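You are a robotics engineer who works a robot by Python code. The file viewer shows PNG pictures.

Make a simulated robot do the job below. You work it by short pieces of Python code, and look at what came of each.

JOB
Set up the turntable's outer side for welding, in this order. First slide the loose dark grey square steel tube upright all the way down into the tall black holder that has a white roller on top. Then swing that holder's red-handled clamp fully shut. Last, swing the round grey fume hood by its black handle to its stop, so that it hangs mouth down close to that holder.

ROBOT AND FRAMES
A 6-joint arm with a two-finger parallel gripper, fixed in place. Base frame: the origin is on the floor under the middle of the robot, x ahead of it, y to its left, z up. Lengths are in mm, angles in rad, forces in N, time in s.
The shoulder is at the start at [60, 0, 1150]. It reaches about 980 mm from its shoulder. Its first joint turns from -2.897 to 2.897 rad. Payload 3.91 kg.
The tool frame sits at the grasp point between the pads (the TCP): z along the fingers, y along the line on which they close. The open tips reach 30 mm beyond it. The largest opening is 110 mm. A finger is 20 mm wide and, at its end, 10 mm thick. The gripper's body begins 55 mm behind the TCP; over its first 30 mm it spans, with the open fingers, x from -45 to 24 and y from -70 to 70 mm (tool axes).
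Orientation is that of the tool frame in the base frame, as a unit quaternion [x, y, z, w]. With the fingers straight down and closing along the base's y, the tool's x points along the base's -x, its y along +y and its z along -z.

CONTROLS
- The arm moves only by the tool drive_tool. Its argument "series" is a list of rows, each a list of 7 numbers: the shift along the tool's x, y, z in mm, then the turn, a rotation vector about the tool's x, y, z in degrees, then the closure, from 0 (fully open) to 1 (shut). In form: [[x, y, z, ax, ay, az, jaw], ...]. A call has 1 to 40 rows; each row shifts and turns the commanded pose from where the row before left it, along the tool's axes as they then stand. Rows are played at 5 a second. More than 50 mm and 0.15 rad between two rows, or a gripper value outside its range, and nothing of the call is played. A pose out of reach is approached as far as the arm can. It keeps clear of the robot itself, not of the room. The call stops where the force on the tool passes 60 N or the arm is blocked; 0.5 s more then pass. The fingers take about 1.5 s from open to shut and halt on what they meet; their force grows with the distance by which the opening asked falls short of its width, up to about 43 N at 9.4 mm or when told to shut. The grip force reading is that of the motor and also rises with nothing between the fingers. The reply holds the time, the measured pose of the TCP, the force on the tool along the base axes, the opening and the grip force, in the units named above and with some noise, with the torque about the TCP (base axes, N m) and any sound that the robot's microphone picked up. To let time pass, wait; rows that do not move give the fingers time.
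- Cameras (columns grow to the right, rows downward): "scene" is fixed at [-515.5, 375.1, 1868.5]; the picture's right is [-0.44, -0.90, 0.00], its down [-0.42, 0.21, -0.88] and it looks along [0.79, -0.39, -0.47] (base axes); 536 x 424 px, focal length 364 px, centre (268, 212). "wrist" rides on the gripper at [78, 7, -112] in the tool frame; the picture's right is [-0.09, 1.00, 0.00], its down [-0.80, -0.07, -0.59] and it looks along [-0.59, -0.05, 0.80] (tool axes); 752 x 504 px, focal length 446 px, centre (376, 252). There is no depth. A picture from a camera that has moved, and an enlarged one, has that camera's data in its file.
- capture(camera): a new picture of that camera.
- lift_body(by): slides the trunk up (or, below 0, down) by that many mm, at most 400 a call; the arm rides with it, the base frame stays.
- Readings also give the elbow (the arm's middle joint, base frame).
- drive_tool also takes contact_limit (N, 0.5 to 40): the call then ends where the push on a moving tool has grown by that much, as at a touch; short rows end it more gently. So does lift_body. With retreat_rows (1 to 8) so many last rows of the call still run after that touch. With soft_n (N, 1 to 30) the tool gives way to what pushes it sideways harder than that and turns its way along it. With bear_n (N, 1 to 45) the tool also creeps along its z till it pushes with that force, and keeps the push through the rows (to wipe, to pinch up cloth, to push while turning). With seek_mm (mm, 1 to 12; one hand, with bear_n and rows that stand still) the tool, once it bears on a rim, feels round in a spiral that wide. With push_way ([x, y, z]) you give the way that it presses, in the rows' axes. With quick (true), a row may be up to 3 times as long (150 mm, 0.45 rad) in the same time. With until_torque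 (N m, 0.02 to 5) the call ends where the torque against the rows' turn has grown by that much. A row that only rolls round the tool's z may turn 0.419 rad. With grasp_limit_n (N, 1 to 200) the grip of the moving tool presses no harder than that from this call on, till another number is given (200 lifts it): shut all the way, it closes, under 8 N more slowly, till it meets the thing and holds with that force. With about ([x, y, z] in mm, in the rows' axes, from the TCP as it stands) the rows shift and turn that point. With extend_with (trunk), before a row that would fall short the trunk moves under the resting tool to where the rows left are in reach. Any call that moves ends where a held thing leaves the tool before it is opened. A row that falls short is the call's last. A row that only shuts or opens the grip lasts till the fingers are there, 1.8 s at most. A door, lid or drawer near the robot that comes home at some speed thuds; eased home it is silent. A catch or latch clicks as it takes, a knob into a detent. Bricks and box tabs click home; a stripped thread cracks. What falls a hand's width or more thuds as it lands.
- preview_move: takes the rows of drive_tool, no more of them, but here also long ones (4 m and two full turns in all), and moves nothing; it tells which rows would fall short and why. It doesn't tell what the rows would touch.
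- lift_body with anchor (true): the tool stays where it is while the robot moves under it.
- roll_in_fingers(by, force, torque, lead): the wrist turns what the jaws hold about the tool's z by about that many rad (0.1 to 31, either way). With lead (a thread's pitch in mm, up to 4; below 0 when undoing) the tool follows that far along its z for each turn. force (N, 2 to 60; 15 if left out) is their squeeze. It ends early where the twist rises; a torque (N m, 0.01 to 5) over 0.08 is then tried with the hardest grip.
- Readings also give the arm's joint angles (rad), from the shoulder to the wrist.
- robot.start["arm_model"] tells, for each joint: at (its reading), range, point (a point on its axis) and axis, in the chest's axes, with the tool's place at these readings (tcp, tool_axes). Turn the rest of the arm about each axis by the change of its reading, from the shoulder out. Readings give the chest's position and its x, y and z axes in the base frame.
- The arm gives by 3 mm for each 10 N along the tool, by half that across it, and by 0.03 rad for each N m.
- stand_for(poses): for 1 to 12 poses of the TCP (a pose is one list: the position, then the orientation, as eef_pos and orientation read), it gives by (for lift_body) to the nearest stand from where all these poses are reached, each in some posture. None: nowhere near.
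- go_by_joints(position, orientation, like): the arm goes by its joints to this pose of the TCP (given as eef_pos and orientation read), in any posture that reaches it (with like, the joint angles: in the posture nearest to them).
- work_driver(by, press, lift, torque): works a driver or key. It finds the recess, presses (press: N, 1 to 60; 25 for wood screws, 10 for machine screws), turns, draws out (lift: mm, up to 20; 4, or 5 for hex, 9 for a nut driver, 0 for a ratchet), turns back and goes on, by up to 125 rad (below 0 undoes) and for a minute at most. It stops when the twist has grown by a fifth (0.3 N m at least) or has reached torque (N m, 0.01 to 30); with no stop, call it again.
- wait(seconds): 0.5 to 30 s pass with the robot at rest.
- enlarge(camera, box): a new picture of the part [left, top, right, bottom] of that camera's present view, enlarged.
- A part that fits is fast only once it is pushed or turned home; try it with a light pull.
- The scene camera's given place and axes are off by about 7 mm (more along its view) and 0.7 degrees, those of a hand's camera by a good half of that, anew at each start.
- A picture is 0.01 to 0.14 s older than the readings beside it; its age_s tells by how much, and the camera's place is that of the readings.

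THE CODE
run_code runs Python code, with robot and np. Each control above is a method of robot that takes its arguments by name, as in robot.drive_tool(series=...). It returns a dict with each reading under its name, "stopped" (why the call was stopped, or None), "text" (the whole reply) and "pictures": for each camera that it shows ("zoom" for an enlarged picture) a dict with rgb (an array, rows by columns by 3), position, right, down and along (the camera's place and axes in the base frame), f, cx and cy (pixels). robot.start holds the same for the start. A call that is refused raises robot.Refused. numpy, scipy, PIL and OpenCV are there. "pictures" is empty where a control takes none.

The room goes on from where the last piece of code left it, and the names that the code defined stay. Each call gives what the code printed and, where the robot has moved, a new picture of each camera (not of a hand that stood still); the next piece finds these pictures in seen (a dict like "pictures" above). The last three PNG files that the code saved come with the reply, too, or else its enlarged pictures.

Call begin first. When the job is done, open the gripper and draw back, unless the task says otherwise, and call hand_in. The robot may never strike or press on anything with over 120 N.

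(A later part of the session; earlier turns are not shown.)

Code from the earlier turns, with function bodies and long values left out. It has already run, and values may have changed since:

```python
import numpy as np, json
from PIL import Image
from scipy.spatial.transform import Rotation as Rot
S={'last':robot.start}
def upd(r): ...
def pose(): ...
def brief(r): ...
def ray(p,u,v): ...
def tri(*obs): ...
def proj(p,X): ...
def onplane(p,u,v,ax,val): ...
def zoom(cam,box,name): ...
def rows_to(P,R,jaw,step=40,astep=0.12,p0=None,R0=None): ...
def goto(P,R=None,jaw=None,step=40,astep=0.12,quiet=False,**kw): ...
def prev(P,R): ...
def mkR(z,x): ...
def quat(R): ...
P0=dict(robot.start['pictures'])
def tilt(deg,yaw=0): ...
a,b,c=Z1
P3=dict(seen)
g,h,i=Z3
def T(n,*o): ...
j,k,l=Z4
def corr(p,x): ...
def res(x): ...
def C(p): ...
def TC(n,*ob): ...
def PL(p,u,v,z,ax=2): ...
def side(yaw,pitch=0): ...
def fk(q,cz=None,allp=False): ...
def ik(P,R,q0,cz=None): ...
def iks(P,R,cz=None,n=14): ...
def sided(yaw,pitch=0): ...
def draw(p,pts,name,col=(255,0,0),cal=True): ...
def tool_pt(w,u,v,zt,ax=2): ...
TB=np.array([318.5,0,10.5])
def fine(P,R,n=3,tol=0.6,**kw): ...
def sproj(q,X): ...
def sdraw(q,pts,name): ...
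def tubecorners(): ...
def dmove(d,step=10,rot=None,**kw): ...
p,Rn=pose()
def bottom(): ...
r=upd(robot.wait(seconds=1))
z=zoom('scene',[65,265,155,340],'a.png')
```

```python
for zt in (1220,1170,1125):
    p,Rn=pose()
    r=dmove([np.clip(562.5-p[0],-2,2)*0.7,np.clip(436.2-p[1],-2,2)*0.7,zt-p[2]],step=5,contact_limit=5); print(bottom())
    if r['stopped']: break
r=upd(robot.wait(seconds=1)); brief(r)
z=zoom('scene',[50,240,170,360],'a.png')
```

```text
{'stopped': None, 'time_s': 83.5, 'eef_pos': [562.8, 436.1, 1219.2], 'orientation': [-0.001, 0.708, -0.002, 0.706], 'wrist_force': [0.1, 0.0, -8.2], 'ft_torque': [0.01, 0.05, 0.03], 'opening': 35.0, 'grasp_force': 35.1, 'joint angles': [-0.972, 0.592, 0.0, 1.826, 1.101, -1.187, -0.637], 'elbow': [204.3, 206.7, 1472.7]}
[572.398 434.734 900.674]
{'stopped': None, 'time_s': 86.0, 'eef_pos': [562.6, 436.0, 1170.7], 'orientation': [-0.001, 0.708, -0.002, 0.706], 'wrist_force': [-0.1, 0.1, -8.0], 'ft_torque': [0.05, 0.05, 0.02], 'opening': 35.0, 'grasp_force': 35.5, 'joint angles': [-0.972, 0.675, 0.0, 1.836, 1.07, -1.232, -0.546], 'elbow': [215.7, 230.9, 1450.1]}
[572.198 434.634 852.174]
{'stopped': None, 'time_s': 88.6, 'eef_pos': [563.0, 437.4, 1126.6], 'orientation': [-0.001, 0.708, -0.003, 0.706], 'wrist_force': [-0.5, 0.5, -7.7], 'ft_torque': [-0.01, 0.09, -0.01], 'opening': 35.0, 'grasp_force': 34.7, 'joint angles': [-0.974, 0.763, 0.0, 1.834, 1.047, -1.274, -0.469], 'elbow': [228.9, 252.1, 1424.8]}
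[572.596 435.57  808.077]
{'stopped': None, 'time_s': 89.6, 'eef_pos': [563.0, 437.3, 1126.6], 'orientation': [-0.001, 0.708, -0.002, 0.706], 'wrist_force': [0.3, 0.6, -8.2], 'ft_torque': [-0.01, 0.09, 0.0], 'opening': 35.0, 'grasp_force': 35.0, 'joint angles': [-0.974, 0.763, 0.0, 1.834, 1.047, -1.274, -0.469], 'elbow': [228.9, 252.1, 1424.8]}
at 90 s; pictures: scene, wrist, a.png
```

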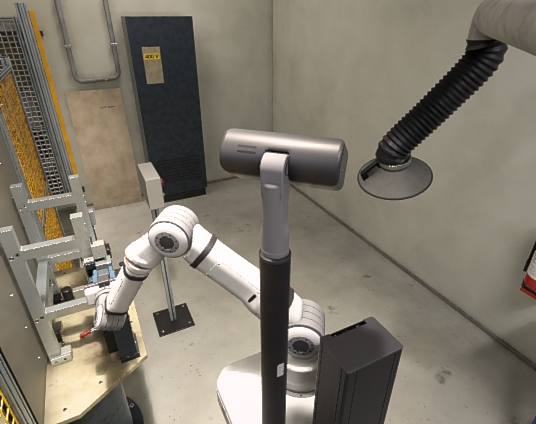

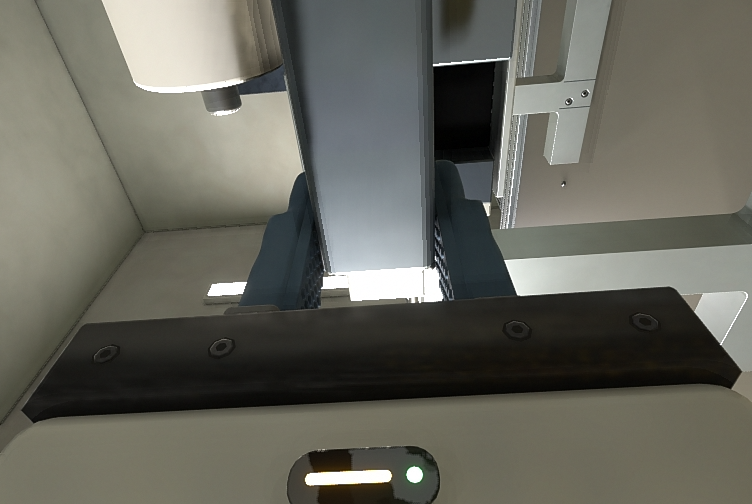

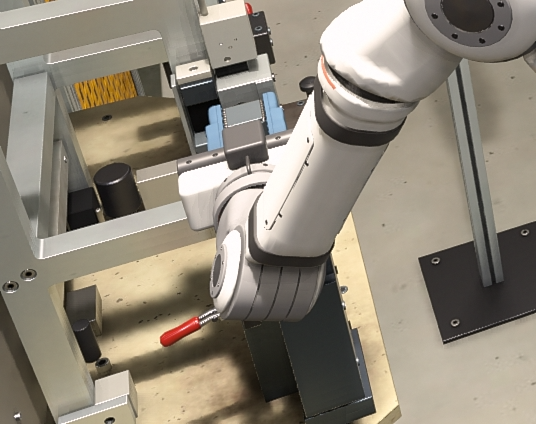

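```python
r=dmove([0,-1,-45],step=2,contact_limit=8); print(bottom())
r=upd(robot.wait(seconds=1)); brief(r); print(r['text'])
z=zoom('wrist',[180,80,480,280],'a.png')
```

```text
{'stopped': "stopped in row 21: the force on the tool changed by as much as was asked; the commanded pose now lies on the row's line, as far along as the tool got", 'time_s': 94.3, 'eef_pos': [563.1, 436.4, 1090.0], 'orientation': [0.0, 0.709, -0.002, 0.706], 'wrist_force': [0.7, 0.1, -1.9], 'ft_torque': [0.07, 0.16, -0.01], 'opening': 35.0, 'grasp_force': 35.0, 'joint angles': [-0.972, 0.836, 0.0, 1.819, 1.03, -1.304, -0.414], 'elbow': [244.6, 268.1, 1401.9]}
[572.248 435.472 771.46 ]
{'stopped': None, 'time_s': 95.3, 'eef_pos': [563.1, 436.4, 1090.0], 'orientation': [0.0, 0.708, -0.002, 0.706], 'wrist_force': [-0.2, 0.8, -2.3], 'ft_torque': [0.06, 0.05, 0.0], 'opening': 35.0, 'grasp_force': 35.0, 'joint angles': [-0.972, 0.836, 0.0, 1.819, 1.03, -1.304, -0.414], 'elbow': [244.6, 268.1, 1401.9]}
time_s: 95.3
eef_pos: [563.1, 436.4, 1090.0]
orientation: [0.0, 0.708, -0.002, 0.706]
wrist_force: [-0.2, 0.8, -2.3]
mean force: [0.01, -0.04, -2.55]
ft_torque: [0.06, 0.05, 0.0]
opening: 35.0
grasp_force: 35.0
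joint angles: [-0.972, 0.836, 0.0, 1.819, 1.03, -1.304, -0.414]
elbow: [244.6, 268.1, 1401.9]
trunk travel left (down, up): [-586.0, 24.0]
chest position: [1.2, 0.2, 1162.1]
chest axes: [[1.0, 0.0, -0.0003], [0.0, 1.0, -0.0002], [0.0003, 0.0002, 1.0]]
at 95 s; pictures: scene, wrist, a.png
```

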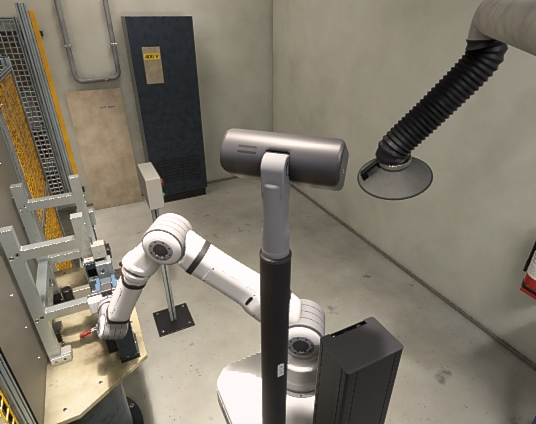

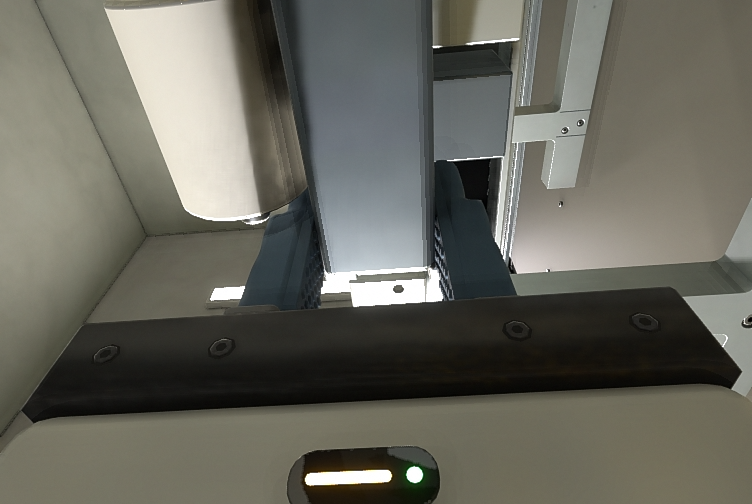

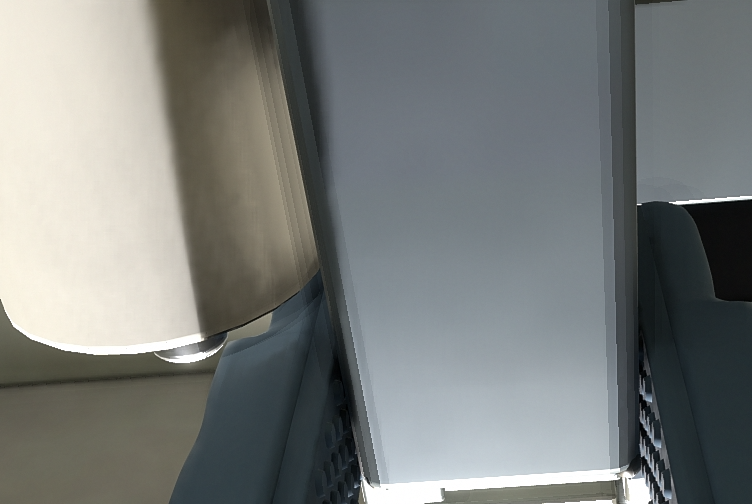

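```python
P8=dict(seen); w=P8['wrist']
for uv in [(455,162),(463,199),(481,200),(497,250),(272,215),(290,210)]: print(uv,tool_pt(w,*uv,10,ax=0))
Za=zoom('wrist',[300,215,460,300],'a.png')
S['jaw']=1-39.5/110
p,Rn=pose()
r=upd(robot.drive_tool(series=[[0,0.8,0,0,0,0,S['jaw']]]+[[0,0,0,0,0,0,S['jaw']]]*5)); brief(r)
r=upd(robot.wait(seconds=1)); print(r['text'])
Zb=zoom('wrist',[300,215,460,300],'b.png')
```

```text
(455, 162) [10.  28.  29.2]
(463, 199) [10.  26.8  4.2]
(481, 200) [10.  31.8  2.9]
(497, 250) [ 10.   31.1 -21.7]
(272, 215) [ 10.  -30.2   3.5]
(290, 210) [ 10.  -25.1   5.6]
{'stopped': None, 'time_s': 97.8, 'eef_pos': [562.8, 437.7, 1090.5], 'orientation': [0.0, 0.708, -0.002, 0.706], 'wrist_force': [0.1, 0.6, 0.3], 'ft_torque': [0.02, -0.02, 0.01], 'opening': 39.7, 'grasp_force': 0.1, 'joint angles': [-0.974, 0.838, 0.0, 1.819, 1.031, -1.304, -0.414], 'elbow': [241.9, 265.3, 1399.8]}
time_s: 98.8
eef_pos: [562.8, 437.7, 1090.5]
orientation: [0.0, 0.708, -0.001, 0.706]
wrist_force: [0.1, 0.0, 0.0]
mean force: [0.04, 0.22, -0.11]
ft_torque: [-0.01, 0.0, -0.03]
opening: 39.7
grasp_force: 0.0
joint angles: [-0.974, 0.838, 0.0, 1.817, 1.031, -1.304, -0.414]
elbow: [241.9, 265.3, 1399.8]
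trunk travel left (down, up): [-586.0, 24.0]
chest position: [-0.3, -0.5, 1160.3]
chest axes: [[1.0, 0.0, -0.0001], [0.0, 1.0, -0.0001], [0.0001, 0.0001, 1.0]]
at 99 s; pictures: scene, wrist, a.png, b.png
```

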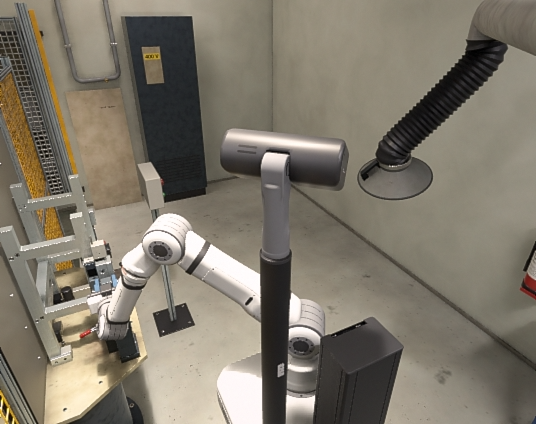

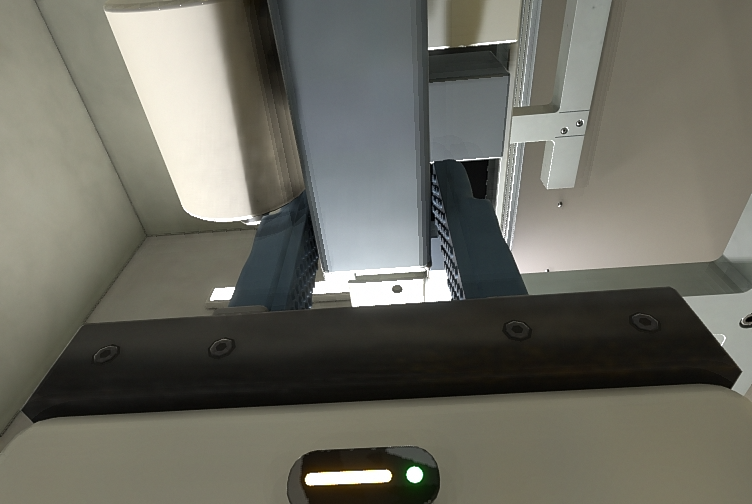

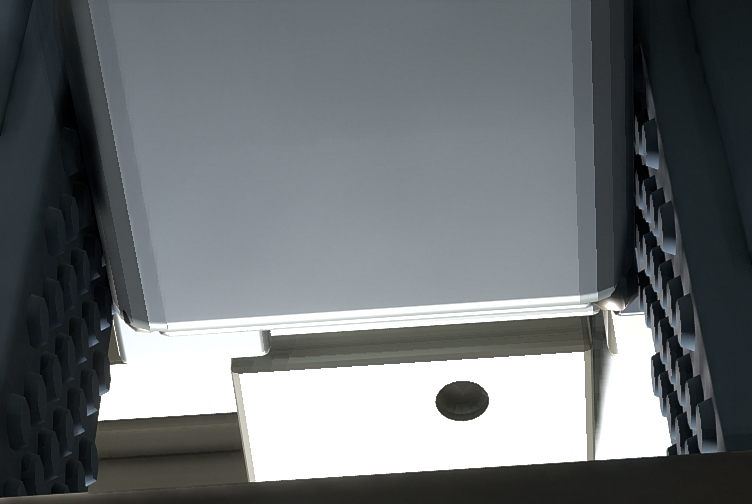

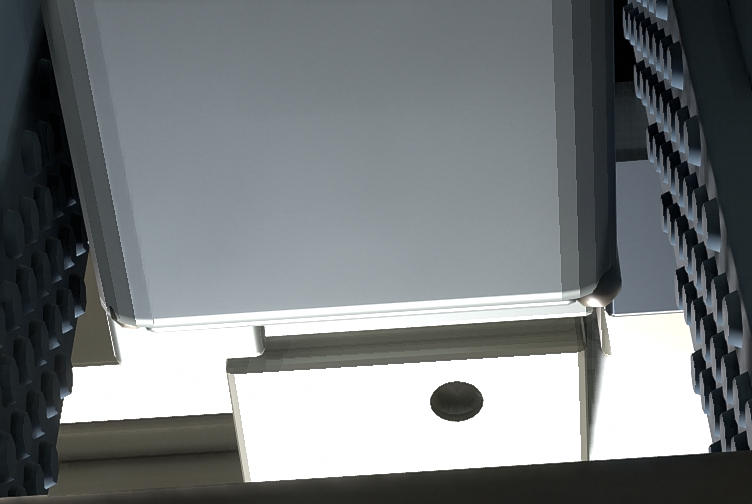

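```python
r=dmove([-3,-1,10],step=3,contact_limit=4)
r=dmove([-60,0,3],step=5,contact_limit=4)
if not r['stopped']:
    r=dmove([-80,0,0],step=20)
z=zoom('scene',[50,240,170,360],'a.png')
```

```text
{'stopped': None, 'time_s': 100.1, 'eef_pos': [559.8, 436.2, 1100.6], 'orientation': [0.0, 0.708, -0.001, 0.706], 'wrist_force': [-0.2, -0.5, 0.1], 'ft_torque': [0.0, 0.0, -0.02], 'opening': 39.7, 'grasp_force': 0.1, 'joint angles': [-0.977, 0.817, 0.0, 1.829, 1.038, -1.299, -0.424], 'elbow': [236.0, 260.4, 1406.5]}
{'stopped': None, 'time_s': 103.1, 'eef_pos': [501.5, 435.2, 1102.2], 'orientation': [0.0, 0.708, -0.001, 0.706], 'wrist_force': [-0.2, 0.4, 0.4], 'ft_torque': [0.01, 0.02, 0.01], 'opening': 39.7, 'grasp_force': 0.1, 'joint angles': [-1.073, 0.77, 0.0, 1.937, 1.117, -1.367, -0.389], 'elbow': [204.5, 267.3, 1422.9]}
{'stopped': None, 'time_s': 104.3, 'eef_pos': [419.5, 436.4, 1103.5], 'orientation': [0.0, 0.708, -0.001, 0.706], 'wrist_force': [0.3, 0.5, 0.5], 'ft_torque': [0.0, 0.01, 0.0], 'opening': 39.7, 'grasp_force': 0.1, 'joint angles': [-1.227, 0.724, 0.0, 2.049, 1.251, -1.449, -0.349], 'elbow': [155.3, 276.5, 1437.9]}
at 104 s; pictures: scene, wrist, a.png
```

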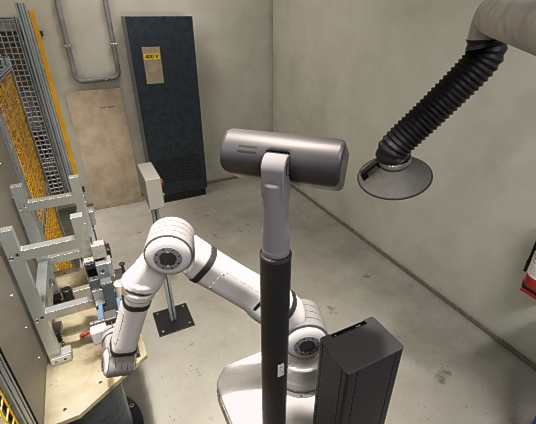

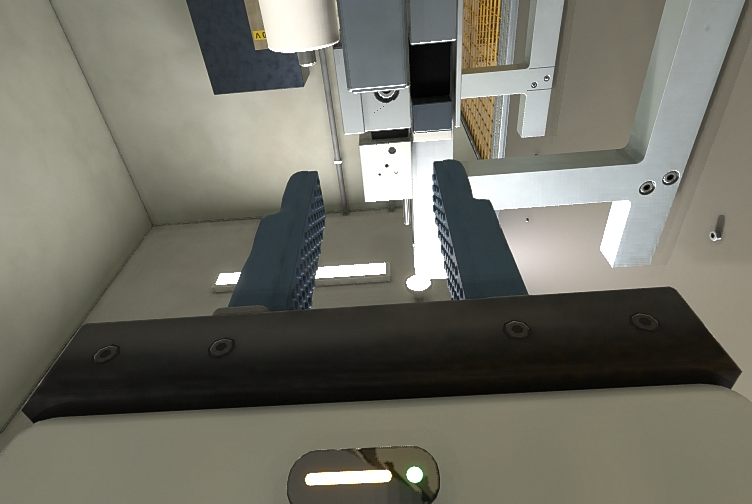

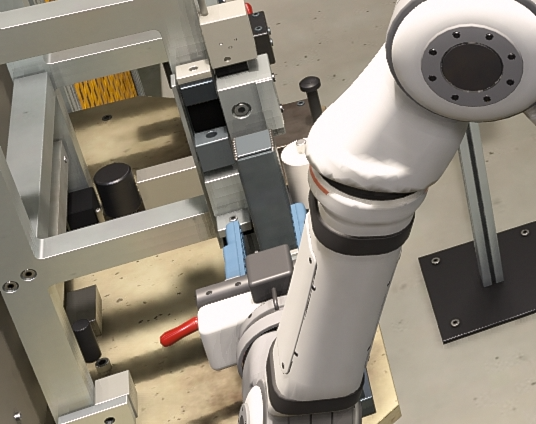

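```python
print('wall',PL(P3['wrist'],585,150,747),PL(P3['wrist'],605,0,747), PL(P0['wrist'],571,125,747), PL(P0['wrist'],523,126,747),PL(P0['wrist'],408,199,747))
print('foot',PL(a,500,217,790),PL(a,597,248,790))
S['jaw']=0.0
R=sided(0,45)
prev([450,490,1020],R)
r=goto([420,450,1100],sided(0,30),step=25,astep=0.08,quiet=True)
r=goto([450,490,1020],R,step=20,astep=0.08,contact_limit=10)
w=robot.capture(camera='wrist')['pictures']['wrist']; P9=w
u,v=proj(w,[570,505,915]);print(u,v)
Z9=zoom('wrist',[u-135,v-90,u+135,v+90],'a.png')
```

```text
wall [642.8 705.  747. ] [446.  700.5 747. ] [394.3 698.5 747. ] [387.8 603.6 747. ] [533.1 368.  747. ]
foot [606.2 596.2 790. ] [624.7 674.6 790. ]
every row is in reach
{'stopped': None, 'time_s': 110.5, 'eef_pos': [451.1, 488.9, 1018.1], 'orientation': [-0.001, 0.924, 0.0, 0.381], 'wrist_force': [-0.3, -0.2, 0.3], 'ft_torque': [0.01, -0.02, 0.0], 'opening': 109.3, 'grasp_force': 0.0, 'joint angles': [-1.105, 0.726, 0.0, 1.766, 1.843, -0.714, -0.972], 'elbow': [190.6, 264.9, 1434.2]}
  err [ 1.1 -1.1 -1.9] [-0.044  0.184  0.106]
403.75828738724624 105.52189053951989
at 110 s; pictures: scene, wrist, a.png
```

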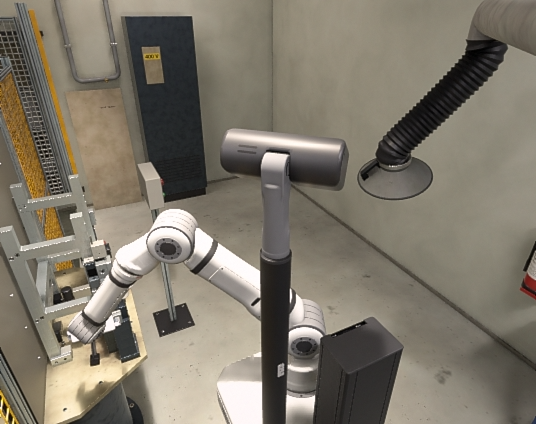

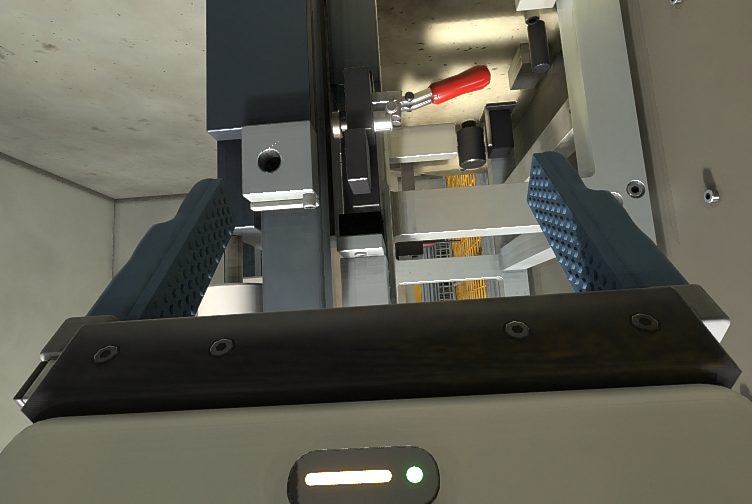

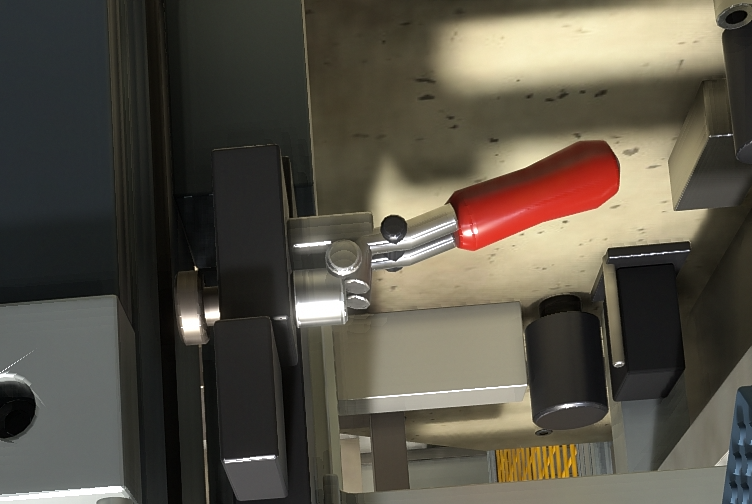

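```python
Z9b=zoom('wrist',[325,65,451,149],'a.png')
im=Z9b['rgb']; Image.fromarray((255*(im/255.)**0.7).astype(np.uint8)).resize((1504,1008),Image.LANCZOS).save('b.png')
TC('rivet',(Z9,394,229),(g,516,142),(k,340,297))
TC('pivot',(Z9,343,257),(g,481,155),(k,405,298))
TC('tip',(Z9,617,168),(g,684,135),(k,73,275))
TC('red start',(Z9,455,220),(g,565,157),(k,265,262))
```

```text
rivet [565.5 509.1 914.4] [0.7, 0.3, 0.8]
pivot [565.2 497.5 920.4] [0.7, 1.0, 0.6]
tip [573.2 560.  900.4] [1.0, 1.2, 0.6]
red start [572.6 523.2 909.9] [0.9, 1.0, 0.2]
at 110 s; pictures: a.png, b.png
```

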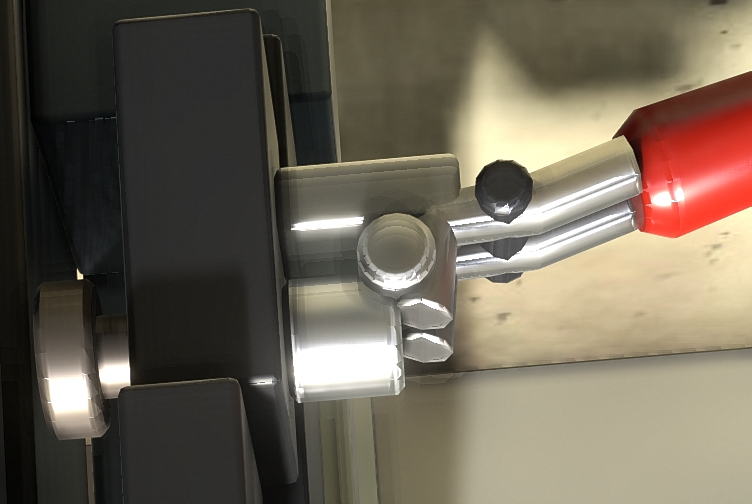

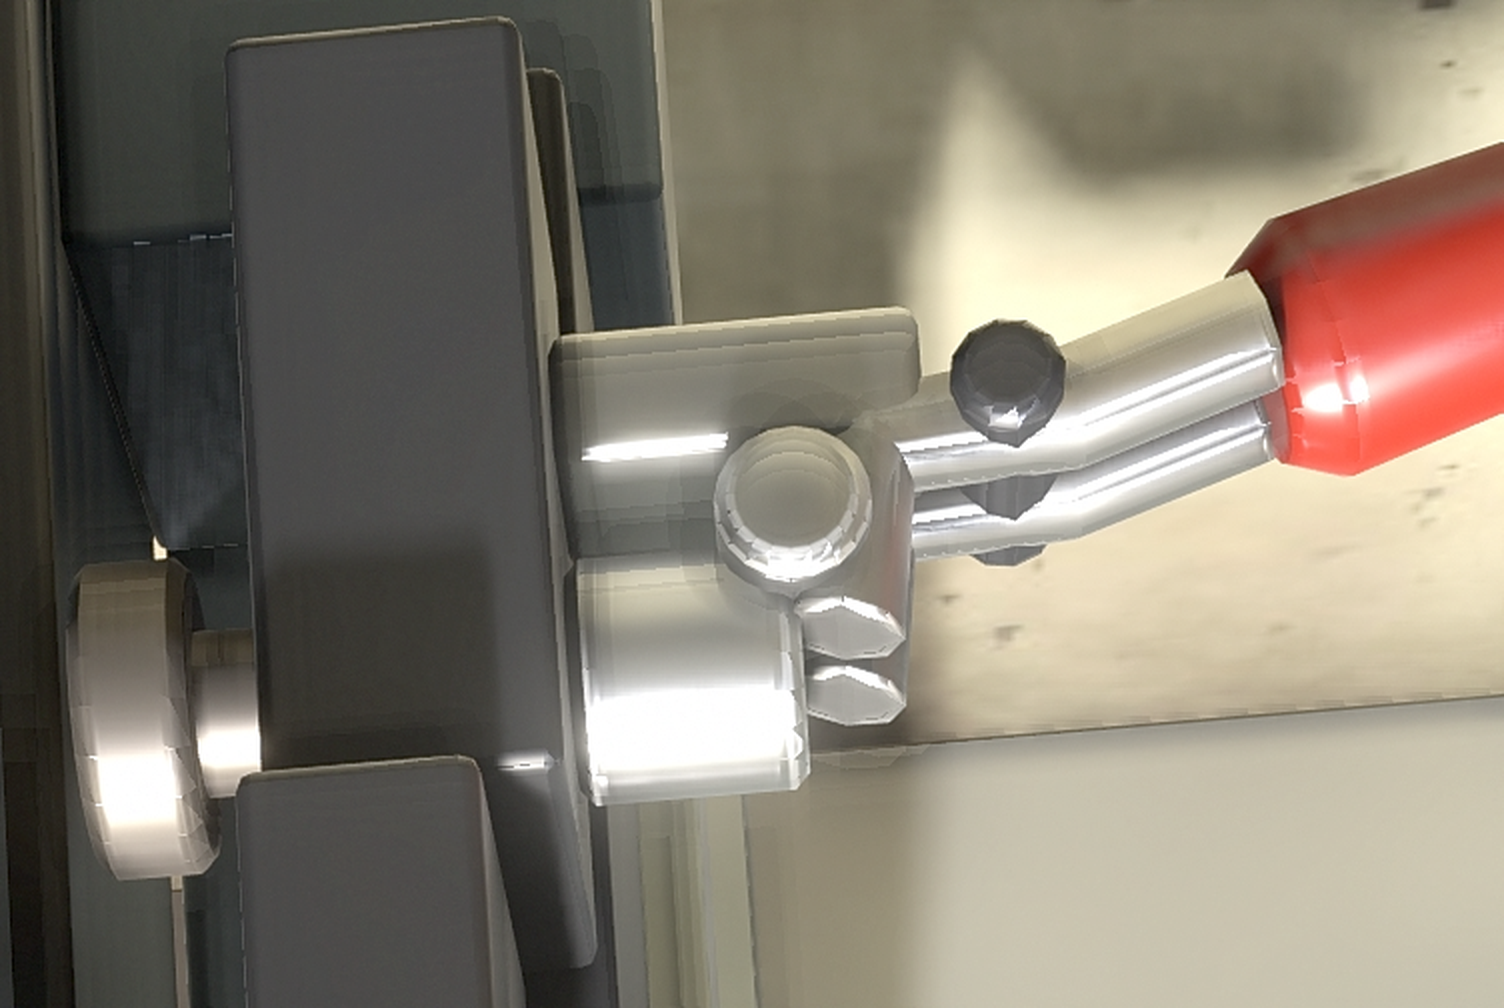

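```python
PIV=np.array([572.6,497.5,920.4])
def cpose(th,n=-19,u=52,x=558):
    Rx=Rot.from_euler('x',th,degrees=True).as_matrix()
    P=PIV+Rx@np.array([0,u,n]);P[0]=x
    return P,Rx@sided(0,12)
q=np.array(S['last']['joint angles'])
for th,n,x in [(-14.5,-27,470),(-14.5,-27,558),(15,-19,558),(45,-19,558),(75,-19,558),(100,-19,558)]:
    P,R=cpose(th,n,x=x); q,e_=ik(P,R,q); pts=fk(q,None,True)[2]; print(th,P.round(0),q.round(2),round(e_,1),'wrist',pts[5].round(0),'elbow',pts[3].round(0))
P,R=cpose(-14.5,-27,x=470); prev(P,R)
S['jaw']=1.0
r=upd(robot.drive_tool(series=[[0,0,0,0,0,0,1.0]]))
r=goto(P,R,step=15,astep=0.06,contact_limit=8)
```

```text
-14.5 [470. 541. 881.] [-1.21  1.28  0.    1.41  1.38 -1.25 -0.71] 0.0 wrist [269. 552. 922.] elbow [ 200.  368. 1238.]
-14.5 [558. 541. 881.] [-1.08  1.34  0.    1.24  1.3  -1.17 -0.81] 0.0 wrist [357. 552. 922.] elbow [ 249.  350. 1215.]
15 [558. 553. 916.] [-1.07  1.25  0.    1.34  1.19 -1.11 -0.25] 0.0 wrist [357. 542. 957.] elbow [ 248.  343. 1251.]
45 [558. 548. 944.] [-1.05  1.18  0.    1.46  1.03 -1.13  0.36] 0.0 wrist [357. 518. 974.] elbow [ 251.  333. 1279.]
75 [558. 529. 966.] [-1.02  1.14  0.    1.56  0.89 -1.22  0.97] 0.0 wrist [357. 488. 977.] elbow [ 257.  323. 1295.]
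100 [558. 507. 975.] [-1.    1.13  0.    1.62  0.82 -1.34  1.46] 0.0 wrist [357. 465. 967.] elbow [ 264.  319. 1296.]
every row is in reach
{'stopped': None, 'time_s': 118.6, 'eef_pos': [469.4, 541.8, 882.5], 'orientation': [-0.08, 0.772, -0.098, 0.622], 'wrist_force': [-0.1, 0.3, -0.5], 'ft_torque': [0.01, -0.02, 0.0], 'opening': 0.0, 'grasp_force': 33.3, 'joint angles': [-1.21, 1.279, 0.0, 1.408, 1.386, -1.25, -0.717], 'elbow': [197.9, 370.9, 1237.4]}
  err [-0.6    0.717  1.26 ] [-0.044  0.286  0.021]
at 119 s; pictures: scene, wrist
```

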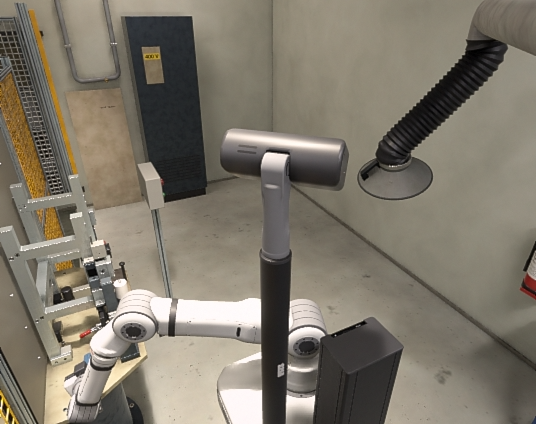

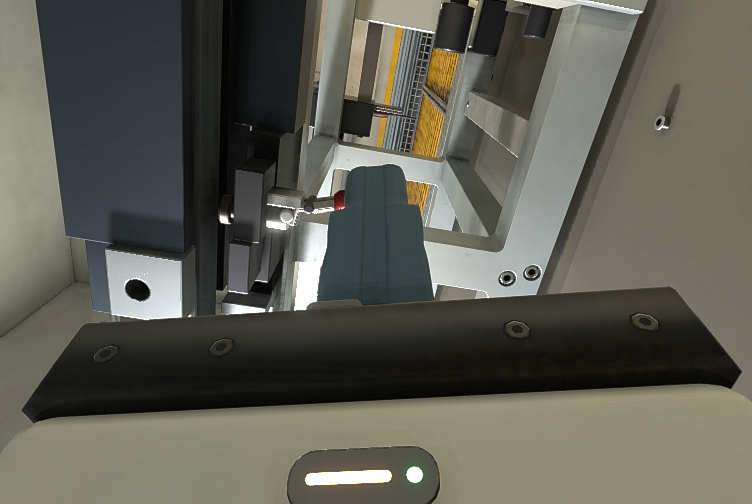

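```python
P,R=cpose(-14.5,-28)
r=goto(P,R,step=8,contact_limit=4)
def arc(t0,t1,n0=-19,n1=-19,u=52,dth=3,**kw):
    N=int(np.ceil(abs(t1-t0)/dth)); rows=[]; p,Rn=pose()
    for s in range(1,N+1):
        P,R=cpose(t0+(t1-t0)*s/N,n0+(n1-n0)*s/N,u)
        rows+=rows_to(P,R,S['jaw'],p0=p,R0=Rn); p,Rn=P,R
    r=upd(robot.drive_tool(series=rows,**kw)); brief(r)
    for ln in r['text'].split('\n'):
        if 'sound' in ln or 'hear' in ln or 'click' in ln: print(ln)
    return r
if not r['stopped']:
    P,R=cpose(-14.5,-19); r=goto(P,R,step=2,contact_limit=8)
    if not r['stopped']: r=arc(-14.5,15,contact_limit=12)
z=zoom('wrist',[170,150,420,320],'a.png')
```

```text
{'stopped': None, 'time_s': 122.7, 'eef_pos': [558.4, 542.3, 880.0], 'orientation': [-0.08, 0.77, -0.1, 0.626], 'wrist_force': [-0.8, 0.3, 0.5], 'ft_torque': [0.0, -0.04, -0.02], 'opening': 0.0, 'grasp_force': 33.6, 'joint angles': [-1.079, 1.347, 0.0, 1.232, 1.3, -1.171, -0.815], 'elbow': [247.8, 354.1, 1215.5]}
  err [ 0.4    1.467 -0.272] [-0.206 -0.229 -0.059]
{'stopped': None, 'time_s': 124.2, 'eef_pos': [558.2, 541.7, 888.1], 'orientation': [-0.078, 0.771, -0.097, 0.624], 'wrist_force': [-0.4, -0.3, -0.7], 'ft_torque': [-0.01, 0.01, -0.02], 'opening': 0.0, 'grasp_force': 33.1, 'joint angles': [-1.077, 1.325, 0.0, 1.251, 1.3, -1.166, -0.81], 'elbow': [247.7, 348.8, 1222.1]}
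  err [ 0.2   -1.386 -0.885] [ 0.195  0.024 -0.052]
{'stopped': None, 'time_s': 126.5, 'eef_pos': [556.8, 553.4, 914.5], 'orientation': [0.081, 0.771, 0.099, 0.624], 'wrist_force': [-1.2, -0.4, 0.3], 'ft_torque': [-0.01, -0.01, 0.02], 'opening': 0.0, 'grasp_force': 33.0, 'joint angles': [-1.072, 1.251, 0.0, 1.339, 1.19, -1.115, -0.257], 'elbow': [246.2, 346.2, 1250.8]}
at 126 s; pictures: scene, wrist, a.png
```

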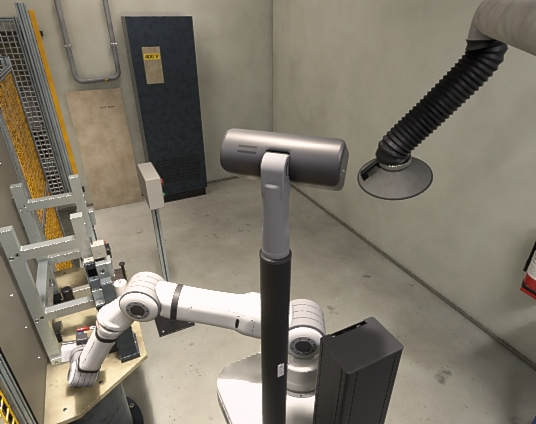

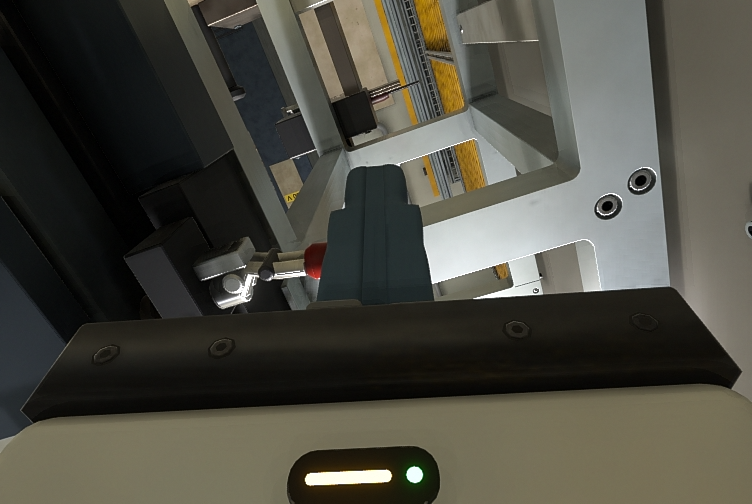

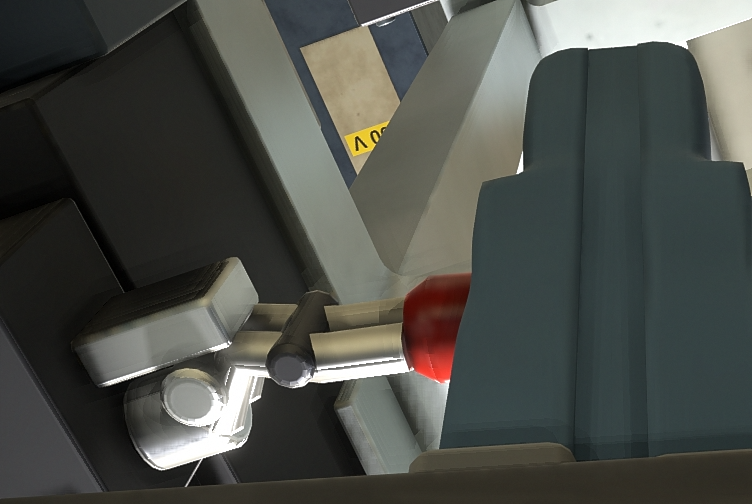

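```python
def theta():
    p,Rn=pose(); y=Rn[:,1]; return np.degrees(np.arctan2(y[2],y[1]))
r=arc(theta(),45,contact_limit=12); print(theta())
if not r['stopped']:
    r=arc(theta(),70,dth=2,contact_limit=12); print(theta())
r=upd(robot.wait(seconds=0.6)); print(r['text'])
z=zoom('wrist',[170,150,420,320],'a.png')
z=zoom('scene',[55,285,145,360],'b.png')
```

```text
{'stopped': None, 'time_s': 129.2, 'eef_pos': [557.5, 545.6, 945.3], 'orientation': [0.243, 0.718, 0.301, 0.579], 'wrist_force': [-0.1, 0.6, 0.5], 'ft_torque': [0.01, -0.01, 0.02], 'opening': 0.0, 'grasp_force': 33.6, 'joint angles': [-1.047, 1.175, 0.0, 1.464, 1.023, -1.129, 0.374], 'elbow': [252.1, 335.0, 1281.1]}
45.506831957243485
{'stopped': "stopped in row 10: the force on the tool changed by as much as was asked; the commanded pose now lies on the row's line, as far along as the tool got", 'time_s': 131.6, 'eef_pos': [558.9, 545.1, 951.3], 'orientation': [0.31, 0.677, 0.388, 0.543], 'wrist_force': [-0.3, 3.7, -3.7], 'ft_torque': [-0.02, 0.01, 0.06], 'opening': 0.0, 'grasp_force': 33.4, 'joint angles': [-1.038, 1.162, 0.0, 1.497, 0.948, -1.159, 0.665], 'elbow': [253.5, 329.3, 1285.5]}
59.56072690518522
time_s: 132.2
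eef_pos: [558.9, 545.1, 951.3]
orientation: [0.31, 0.677, 0.388, 0.543]
wrist_force: [0.4, 2.7, -2.2]
mean force: [0.3, 3.24, -2.29]
ft_torque: [0.02, 0.05, 0.06]
opening: 0.0
grasp_force: 32.8
joint angles: [-1.038, 1.162, 0.0, 1.497, 0.948, -1.159, 0.663]
elbow: [253.5, 329.3, 1285.5]
trunk travel left (down, up): [-586.0, 24.0]
chest position: [-0.1, 1.2, 1161.1]
chest axes: [[1.0, 0.0, -0.0003], [0.0, 1.0, -0.0006], [0.0003, 0.0006, 1.0]]
at 132 s; pictures: scene, wrist, a.png, b.png
```

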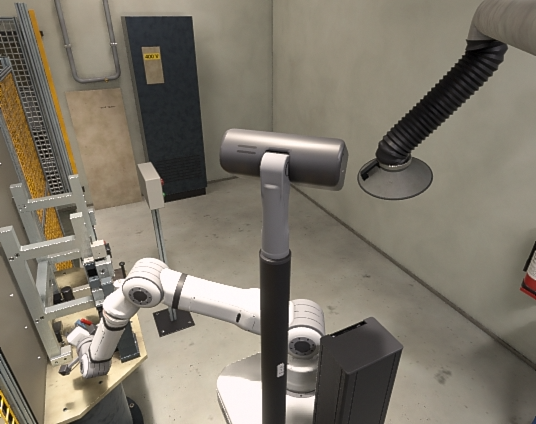

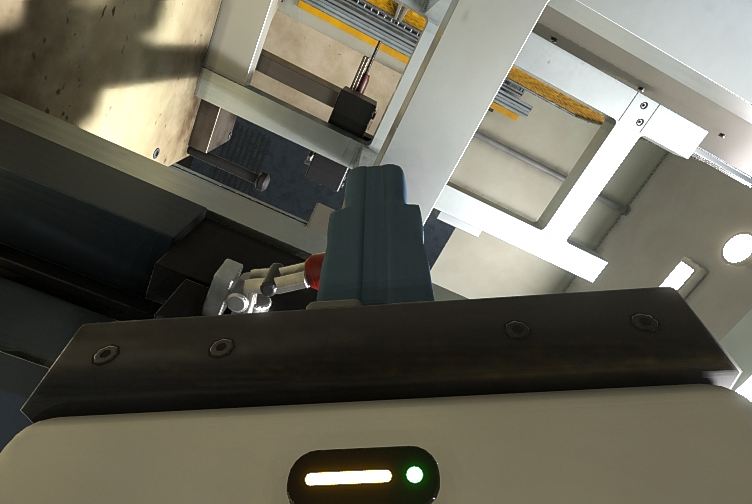

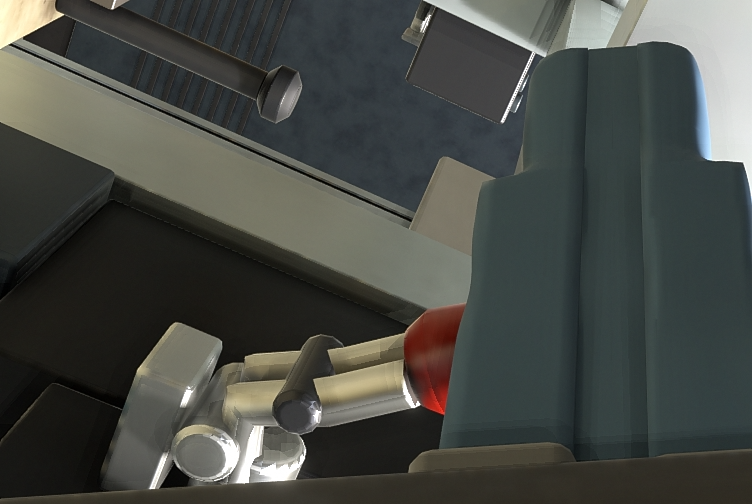

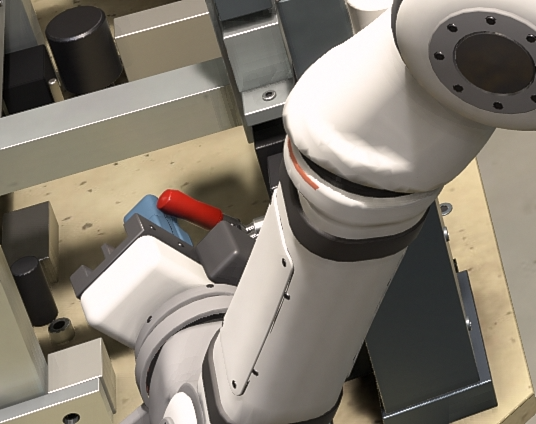

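```python
def hang():
    p,_=pose(); d=p-PIV; return np.degrees(np.arctan2(d[2],d[1]))+20
def pushstep(mm):
    th=np.radians(hang()); t=np.array([0,-np.sin(th),np.cos(th)]); p,Rn=pose()
    rows=[[*map(float,Rn.T@t*mm),0,0,0,1.0]]+[[0,0,0,0,0,0,1.0]]*3
    r=upd(robot.drive_tool(series=rows)); p,_=pose()
    F=np.array(r.get('mean force',r['wrist_force']))
    print(p,round(hang(),1),'F',F,round(float(np.linalg.norm(F)),1),r['stopped'],{k:v for k,v in r.items() if 'sound' in k or 'hear' in k})
    return np.linalg.norm(F),r
for s in range(8):
    F,r=pushstep(1.5)
    if F>26: break
print(r['text'])
z=zoom('wrist',[170,150,420,320],'a.png')
z=zoom('scene',[55,285,145,360],'b.png')
```

```text
[558.7 544.7 951.3] 53.2 F [ 0.73  7.59 -3.76] 8.5 None {}
[558.9 544.5 952.2] 54.1 F [ 0.11 10.93 -6.03] 12.5 None {}
[558.9 544.4 952.3] 54.2 F [ 0.22 10.69 -8.15] 13.4 None {}
[558.8 544.3 952.4] 54.4 F [ -1.29  11.59 -10.37] 15.6 None {}
[558.8 544.  952.6] 54.7 F [ -1.01  17.17 -12.28] 21.1 None {}
[557.8 542.9 953.4] 56.0 F [ -0.86  20.15 -12.62] 23.8 None {}
[557.8 542.7 953.6] 56.3 F [ -0.66  23.05 -14.7 ] 27.3 None {}
time_s: 138.5
eef_pos: [557.8, 542.7, 953.6]
orientation: [0.305, 0.682, 0.389, 0.538]
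wrist_force: [-0.8, 23.2, -14.0]
mean force: [-0.66, 23.05, -14.7]
ft_torque: [-0.09, 0.18, 0.25]
opening: 0.0
grasp_force: 33.1
joint angles: [-1.033, 1.145, 0.0, 1.527, 0.929, -1.15, 0.675]
elbow: [254.2, 326.9, 1290.4]
joints allow a turn about the tool's z of: [2.269, -3.665]
trunk travel left (down, up): [-586.0, 24.0]
chest position: [1.7, 3.6, 1160.8]
chest axes: [[1.0, 0.0, -0.0011], [0.0, 1.0, -0.0032], [0.0011, 0.0032, 1.0]]
at 139 s; pictures: scene, wrist, a.png, b.png
```

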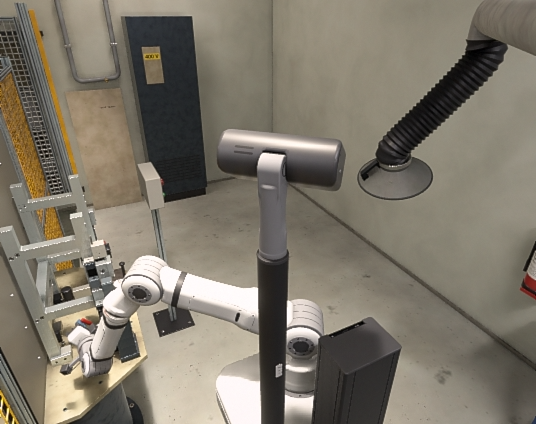

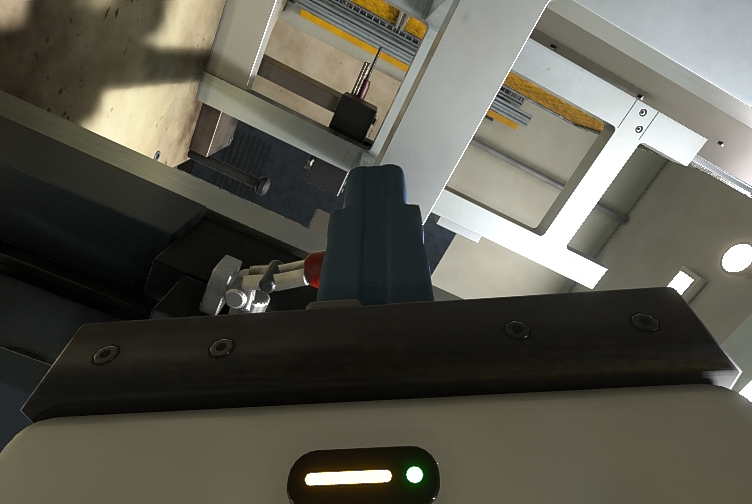

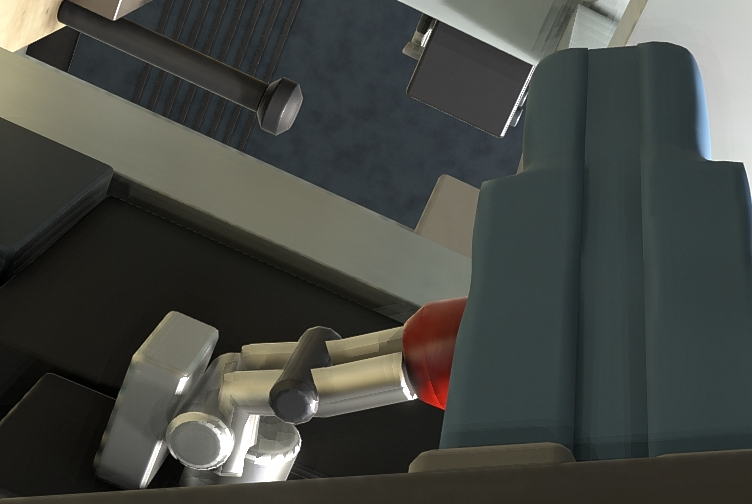

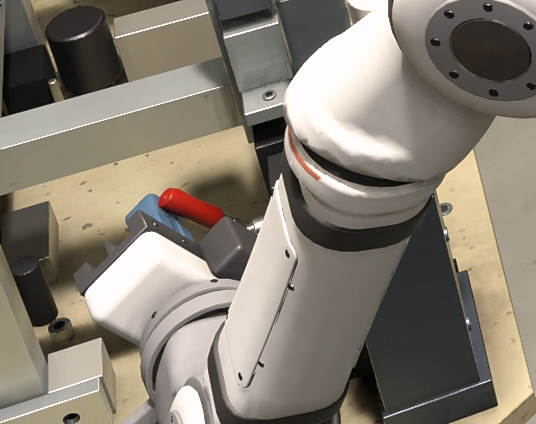

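```python
P,R=cpose(50,-30); r=goto(P,R,step=4); print(r['text'])
P,R=cpose(50,-30,x=470); r=goto(P,R,step=15,contact_limit=8,quiet=True)
S['jaw']=0.0
r=goto([450,490,960],sided(0,30),step=20,astep=0.1,contact_limit=10)
w=robot.capture(camera='wrist')['pictures']['wrist']; P10=w
u,v=proj(w,[570,490,935]);print(u,v)
Z10=zoom('wrist',[u-120,v-80,u+120,v+80],'a.png')
Image.fromarray((255*(Z10['rgb']/255.)**0.7).astype(np.uint8)).save('a.png')
```

```text
{'stopped': None, 'time_s': 140.0, 'eef_pos': [558.1, 545.4, 945.9], 'orientation': [0.274, 0.697, 0.327, 0.577], 'wrist_force': [-0.3, 0.6, -0.8], 'ft_torque': [-0.01, -0.04, 0.05], 'opening': 0.0, 'grasp_force': 33.5, 'joint angles': [-1.049, 1.18, 0.0, 1.456, 1.025, -1.157, 0.463], 'elbow': [251.3, 334.4, 1277.3]}
  err [ 0.1   -8.506  4.949] [ 0.483 -0.669 -1.216]
time_s: 140.0
eef_pos: [558.1, 545.4, 945.9]
orientation: [0.274, 0.697, 0.327, 0.577]
wrist_force: [-0.3, 0.6, -0.8]
ft_torque: [-0.01, -0.04, 0.05]
opening: 0.0
grasp_force: 33.5
joint angles: [-1.049, 1.18, 0.0, 1.456, 1.025, -1.157, 0.463]
elbow: [251.3, 334.4, 1277.3]
joints allow a turn about the tool's z of: [2.443, -3.316]
trunk travel left (down, up): [-586.0, 24.0]
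chest position: [0.8, 0.6, 1161.3]
chest axes: [[1.0, 0.0, -0.0001], [0.0, 1.0, 0.0001], [0.0001, -0.0001, 1.0]]
{'stopped': None, 'time_s': 147.2, 'eef_pos': [449.1, 489.2, 957.8], 'orientation': [-0.002, 0.865, 0.001, 0.502], 'wrist_force': [0.2, 0.8, -1.5], 'ft_torque': [-0.02, -0.04, 0.0], 'opening': 110.0, 'grasp_force': 0.1, 'joint angles': [-1.162, 0.906, 0.0, 1.789, 1.447, -0.929, -0.517], 'elbow': [193.7, 308.9, 1377.1]}
  err [-0.9 -0.8 -2.2] [-0.015 -0.257  0.256]
384.4146846867562 179.2725213862928
at 147 s; pictures: scene, wrist, a.png
```

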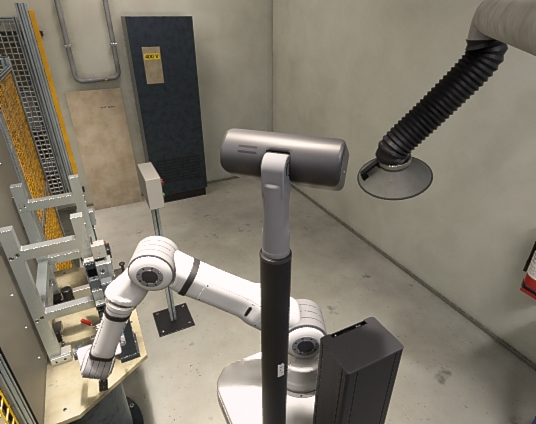

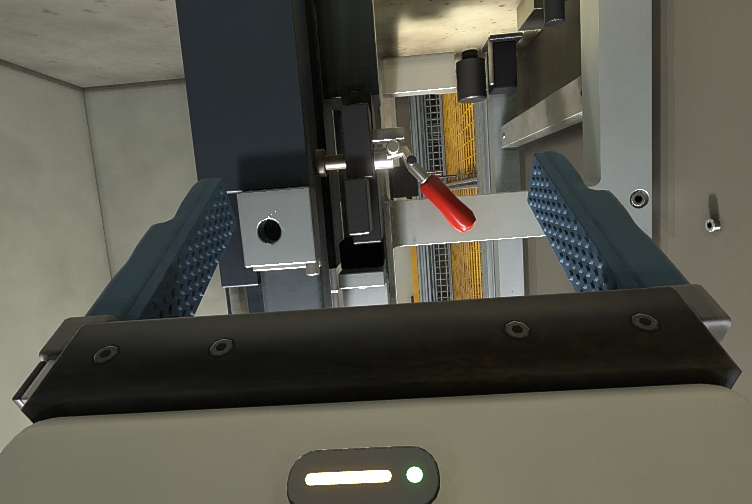

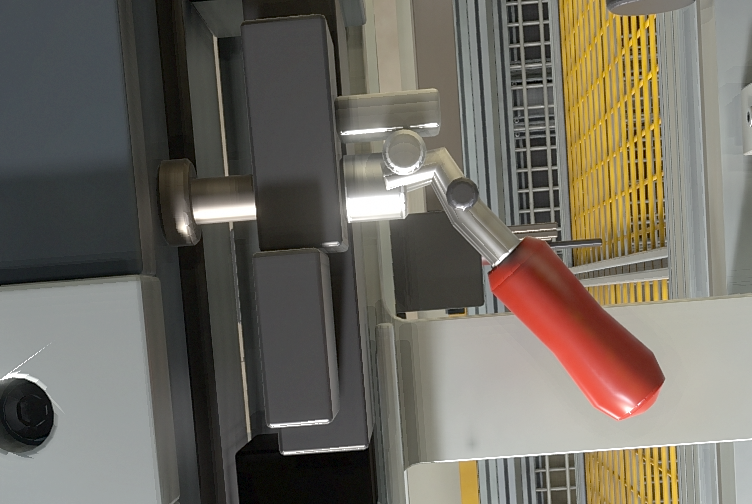

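```python
pv=PL(Z10,403,152,565.2,ax=0); rv_=PL(Z10,462,193,565.5,ax=0); tip=PL(Z10,643,405,572.6,ax=0); st=PL(Z10,514,258,572.6,ax=0)
print(pv,rv_,st,tip)
ang=lambda a_,b_: np.degrees(np.arctan2(b_[2]-a_[2],b_[1]-a_[1]))
print('now',ang(pv,rv_),ang(st,tip),ang(pv,tip))
pv0=PL(Z9,343,257,565.2,ax=0); rv0=PL(Z9,394,229,565.5,ax=0); tip0=PL(Z9,617,168,572.6,ax=0); st0=PL(Z9,455,220,572.6,ax=0)
print('was',ang(pv0,rv0),ang(st0,tip0),ang(pv0,tip0))
print('pad now',PL(Z10,160,200,564,ax=0),'was',PL(Z9,177,305,564,ax=0))
r=goto([430,440,1130],sided(0,50),step=25,astep=0.1,contact_limit=10)
w=robot.capture(camera='wrist')['pictures']['wrist']; P11=w
u,v=proj(w,[560,440,990]);print(u,v)
Z11=zoom('wrist',[u-120,v-80,u+120,v+80],'a.png')
Image.fromarray((255*(Z11['rgb']/255.)**0.7).astype(np.uint8)).save('a.png')
```

```text
[565.2 495.3 920.7] [565.5 505.4 928.8] [572.6 514.6 940.9] [572.6 536.9 970.2]
now 38.72892255049864 52.725521825123586 49.956170603899785
was -25.559965171823812 -13.66731244632671 -17.037767795625633
pad now [564.  450.7 925.8] was [564.  460.6 928.1]
{'stopped': None, 'time_s': 154.8, 'eef_pos': [428.4, 440.1, 1133.1], 'orientation': [0.001, 0.94, 0.0, 0.342], 'wrist_force': [0.0, -1.1, 0.0], 'ft_torque': [-0.03, 0.01, 0.0], 'opening': 110.0, 'grasp_force': 0.0, 'joint angles': [-1.077, 0.426, 0.0, 1.881, 2.14, -0.737, -1.325], 'elbow': [156.4, 173.2, 1504.6]}
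  err [-1.6  0.1  3.1] [ 0.039  0.014 -0.108]
377.5972142159736 87.65841626877776
at 155 s; pictures: scene, wrist, a.png
```

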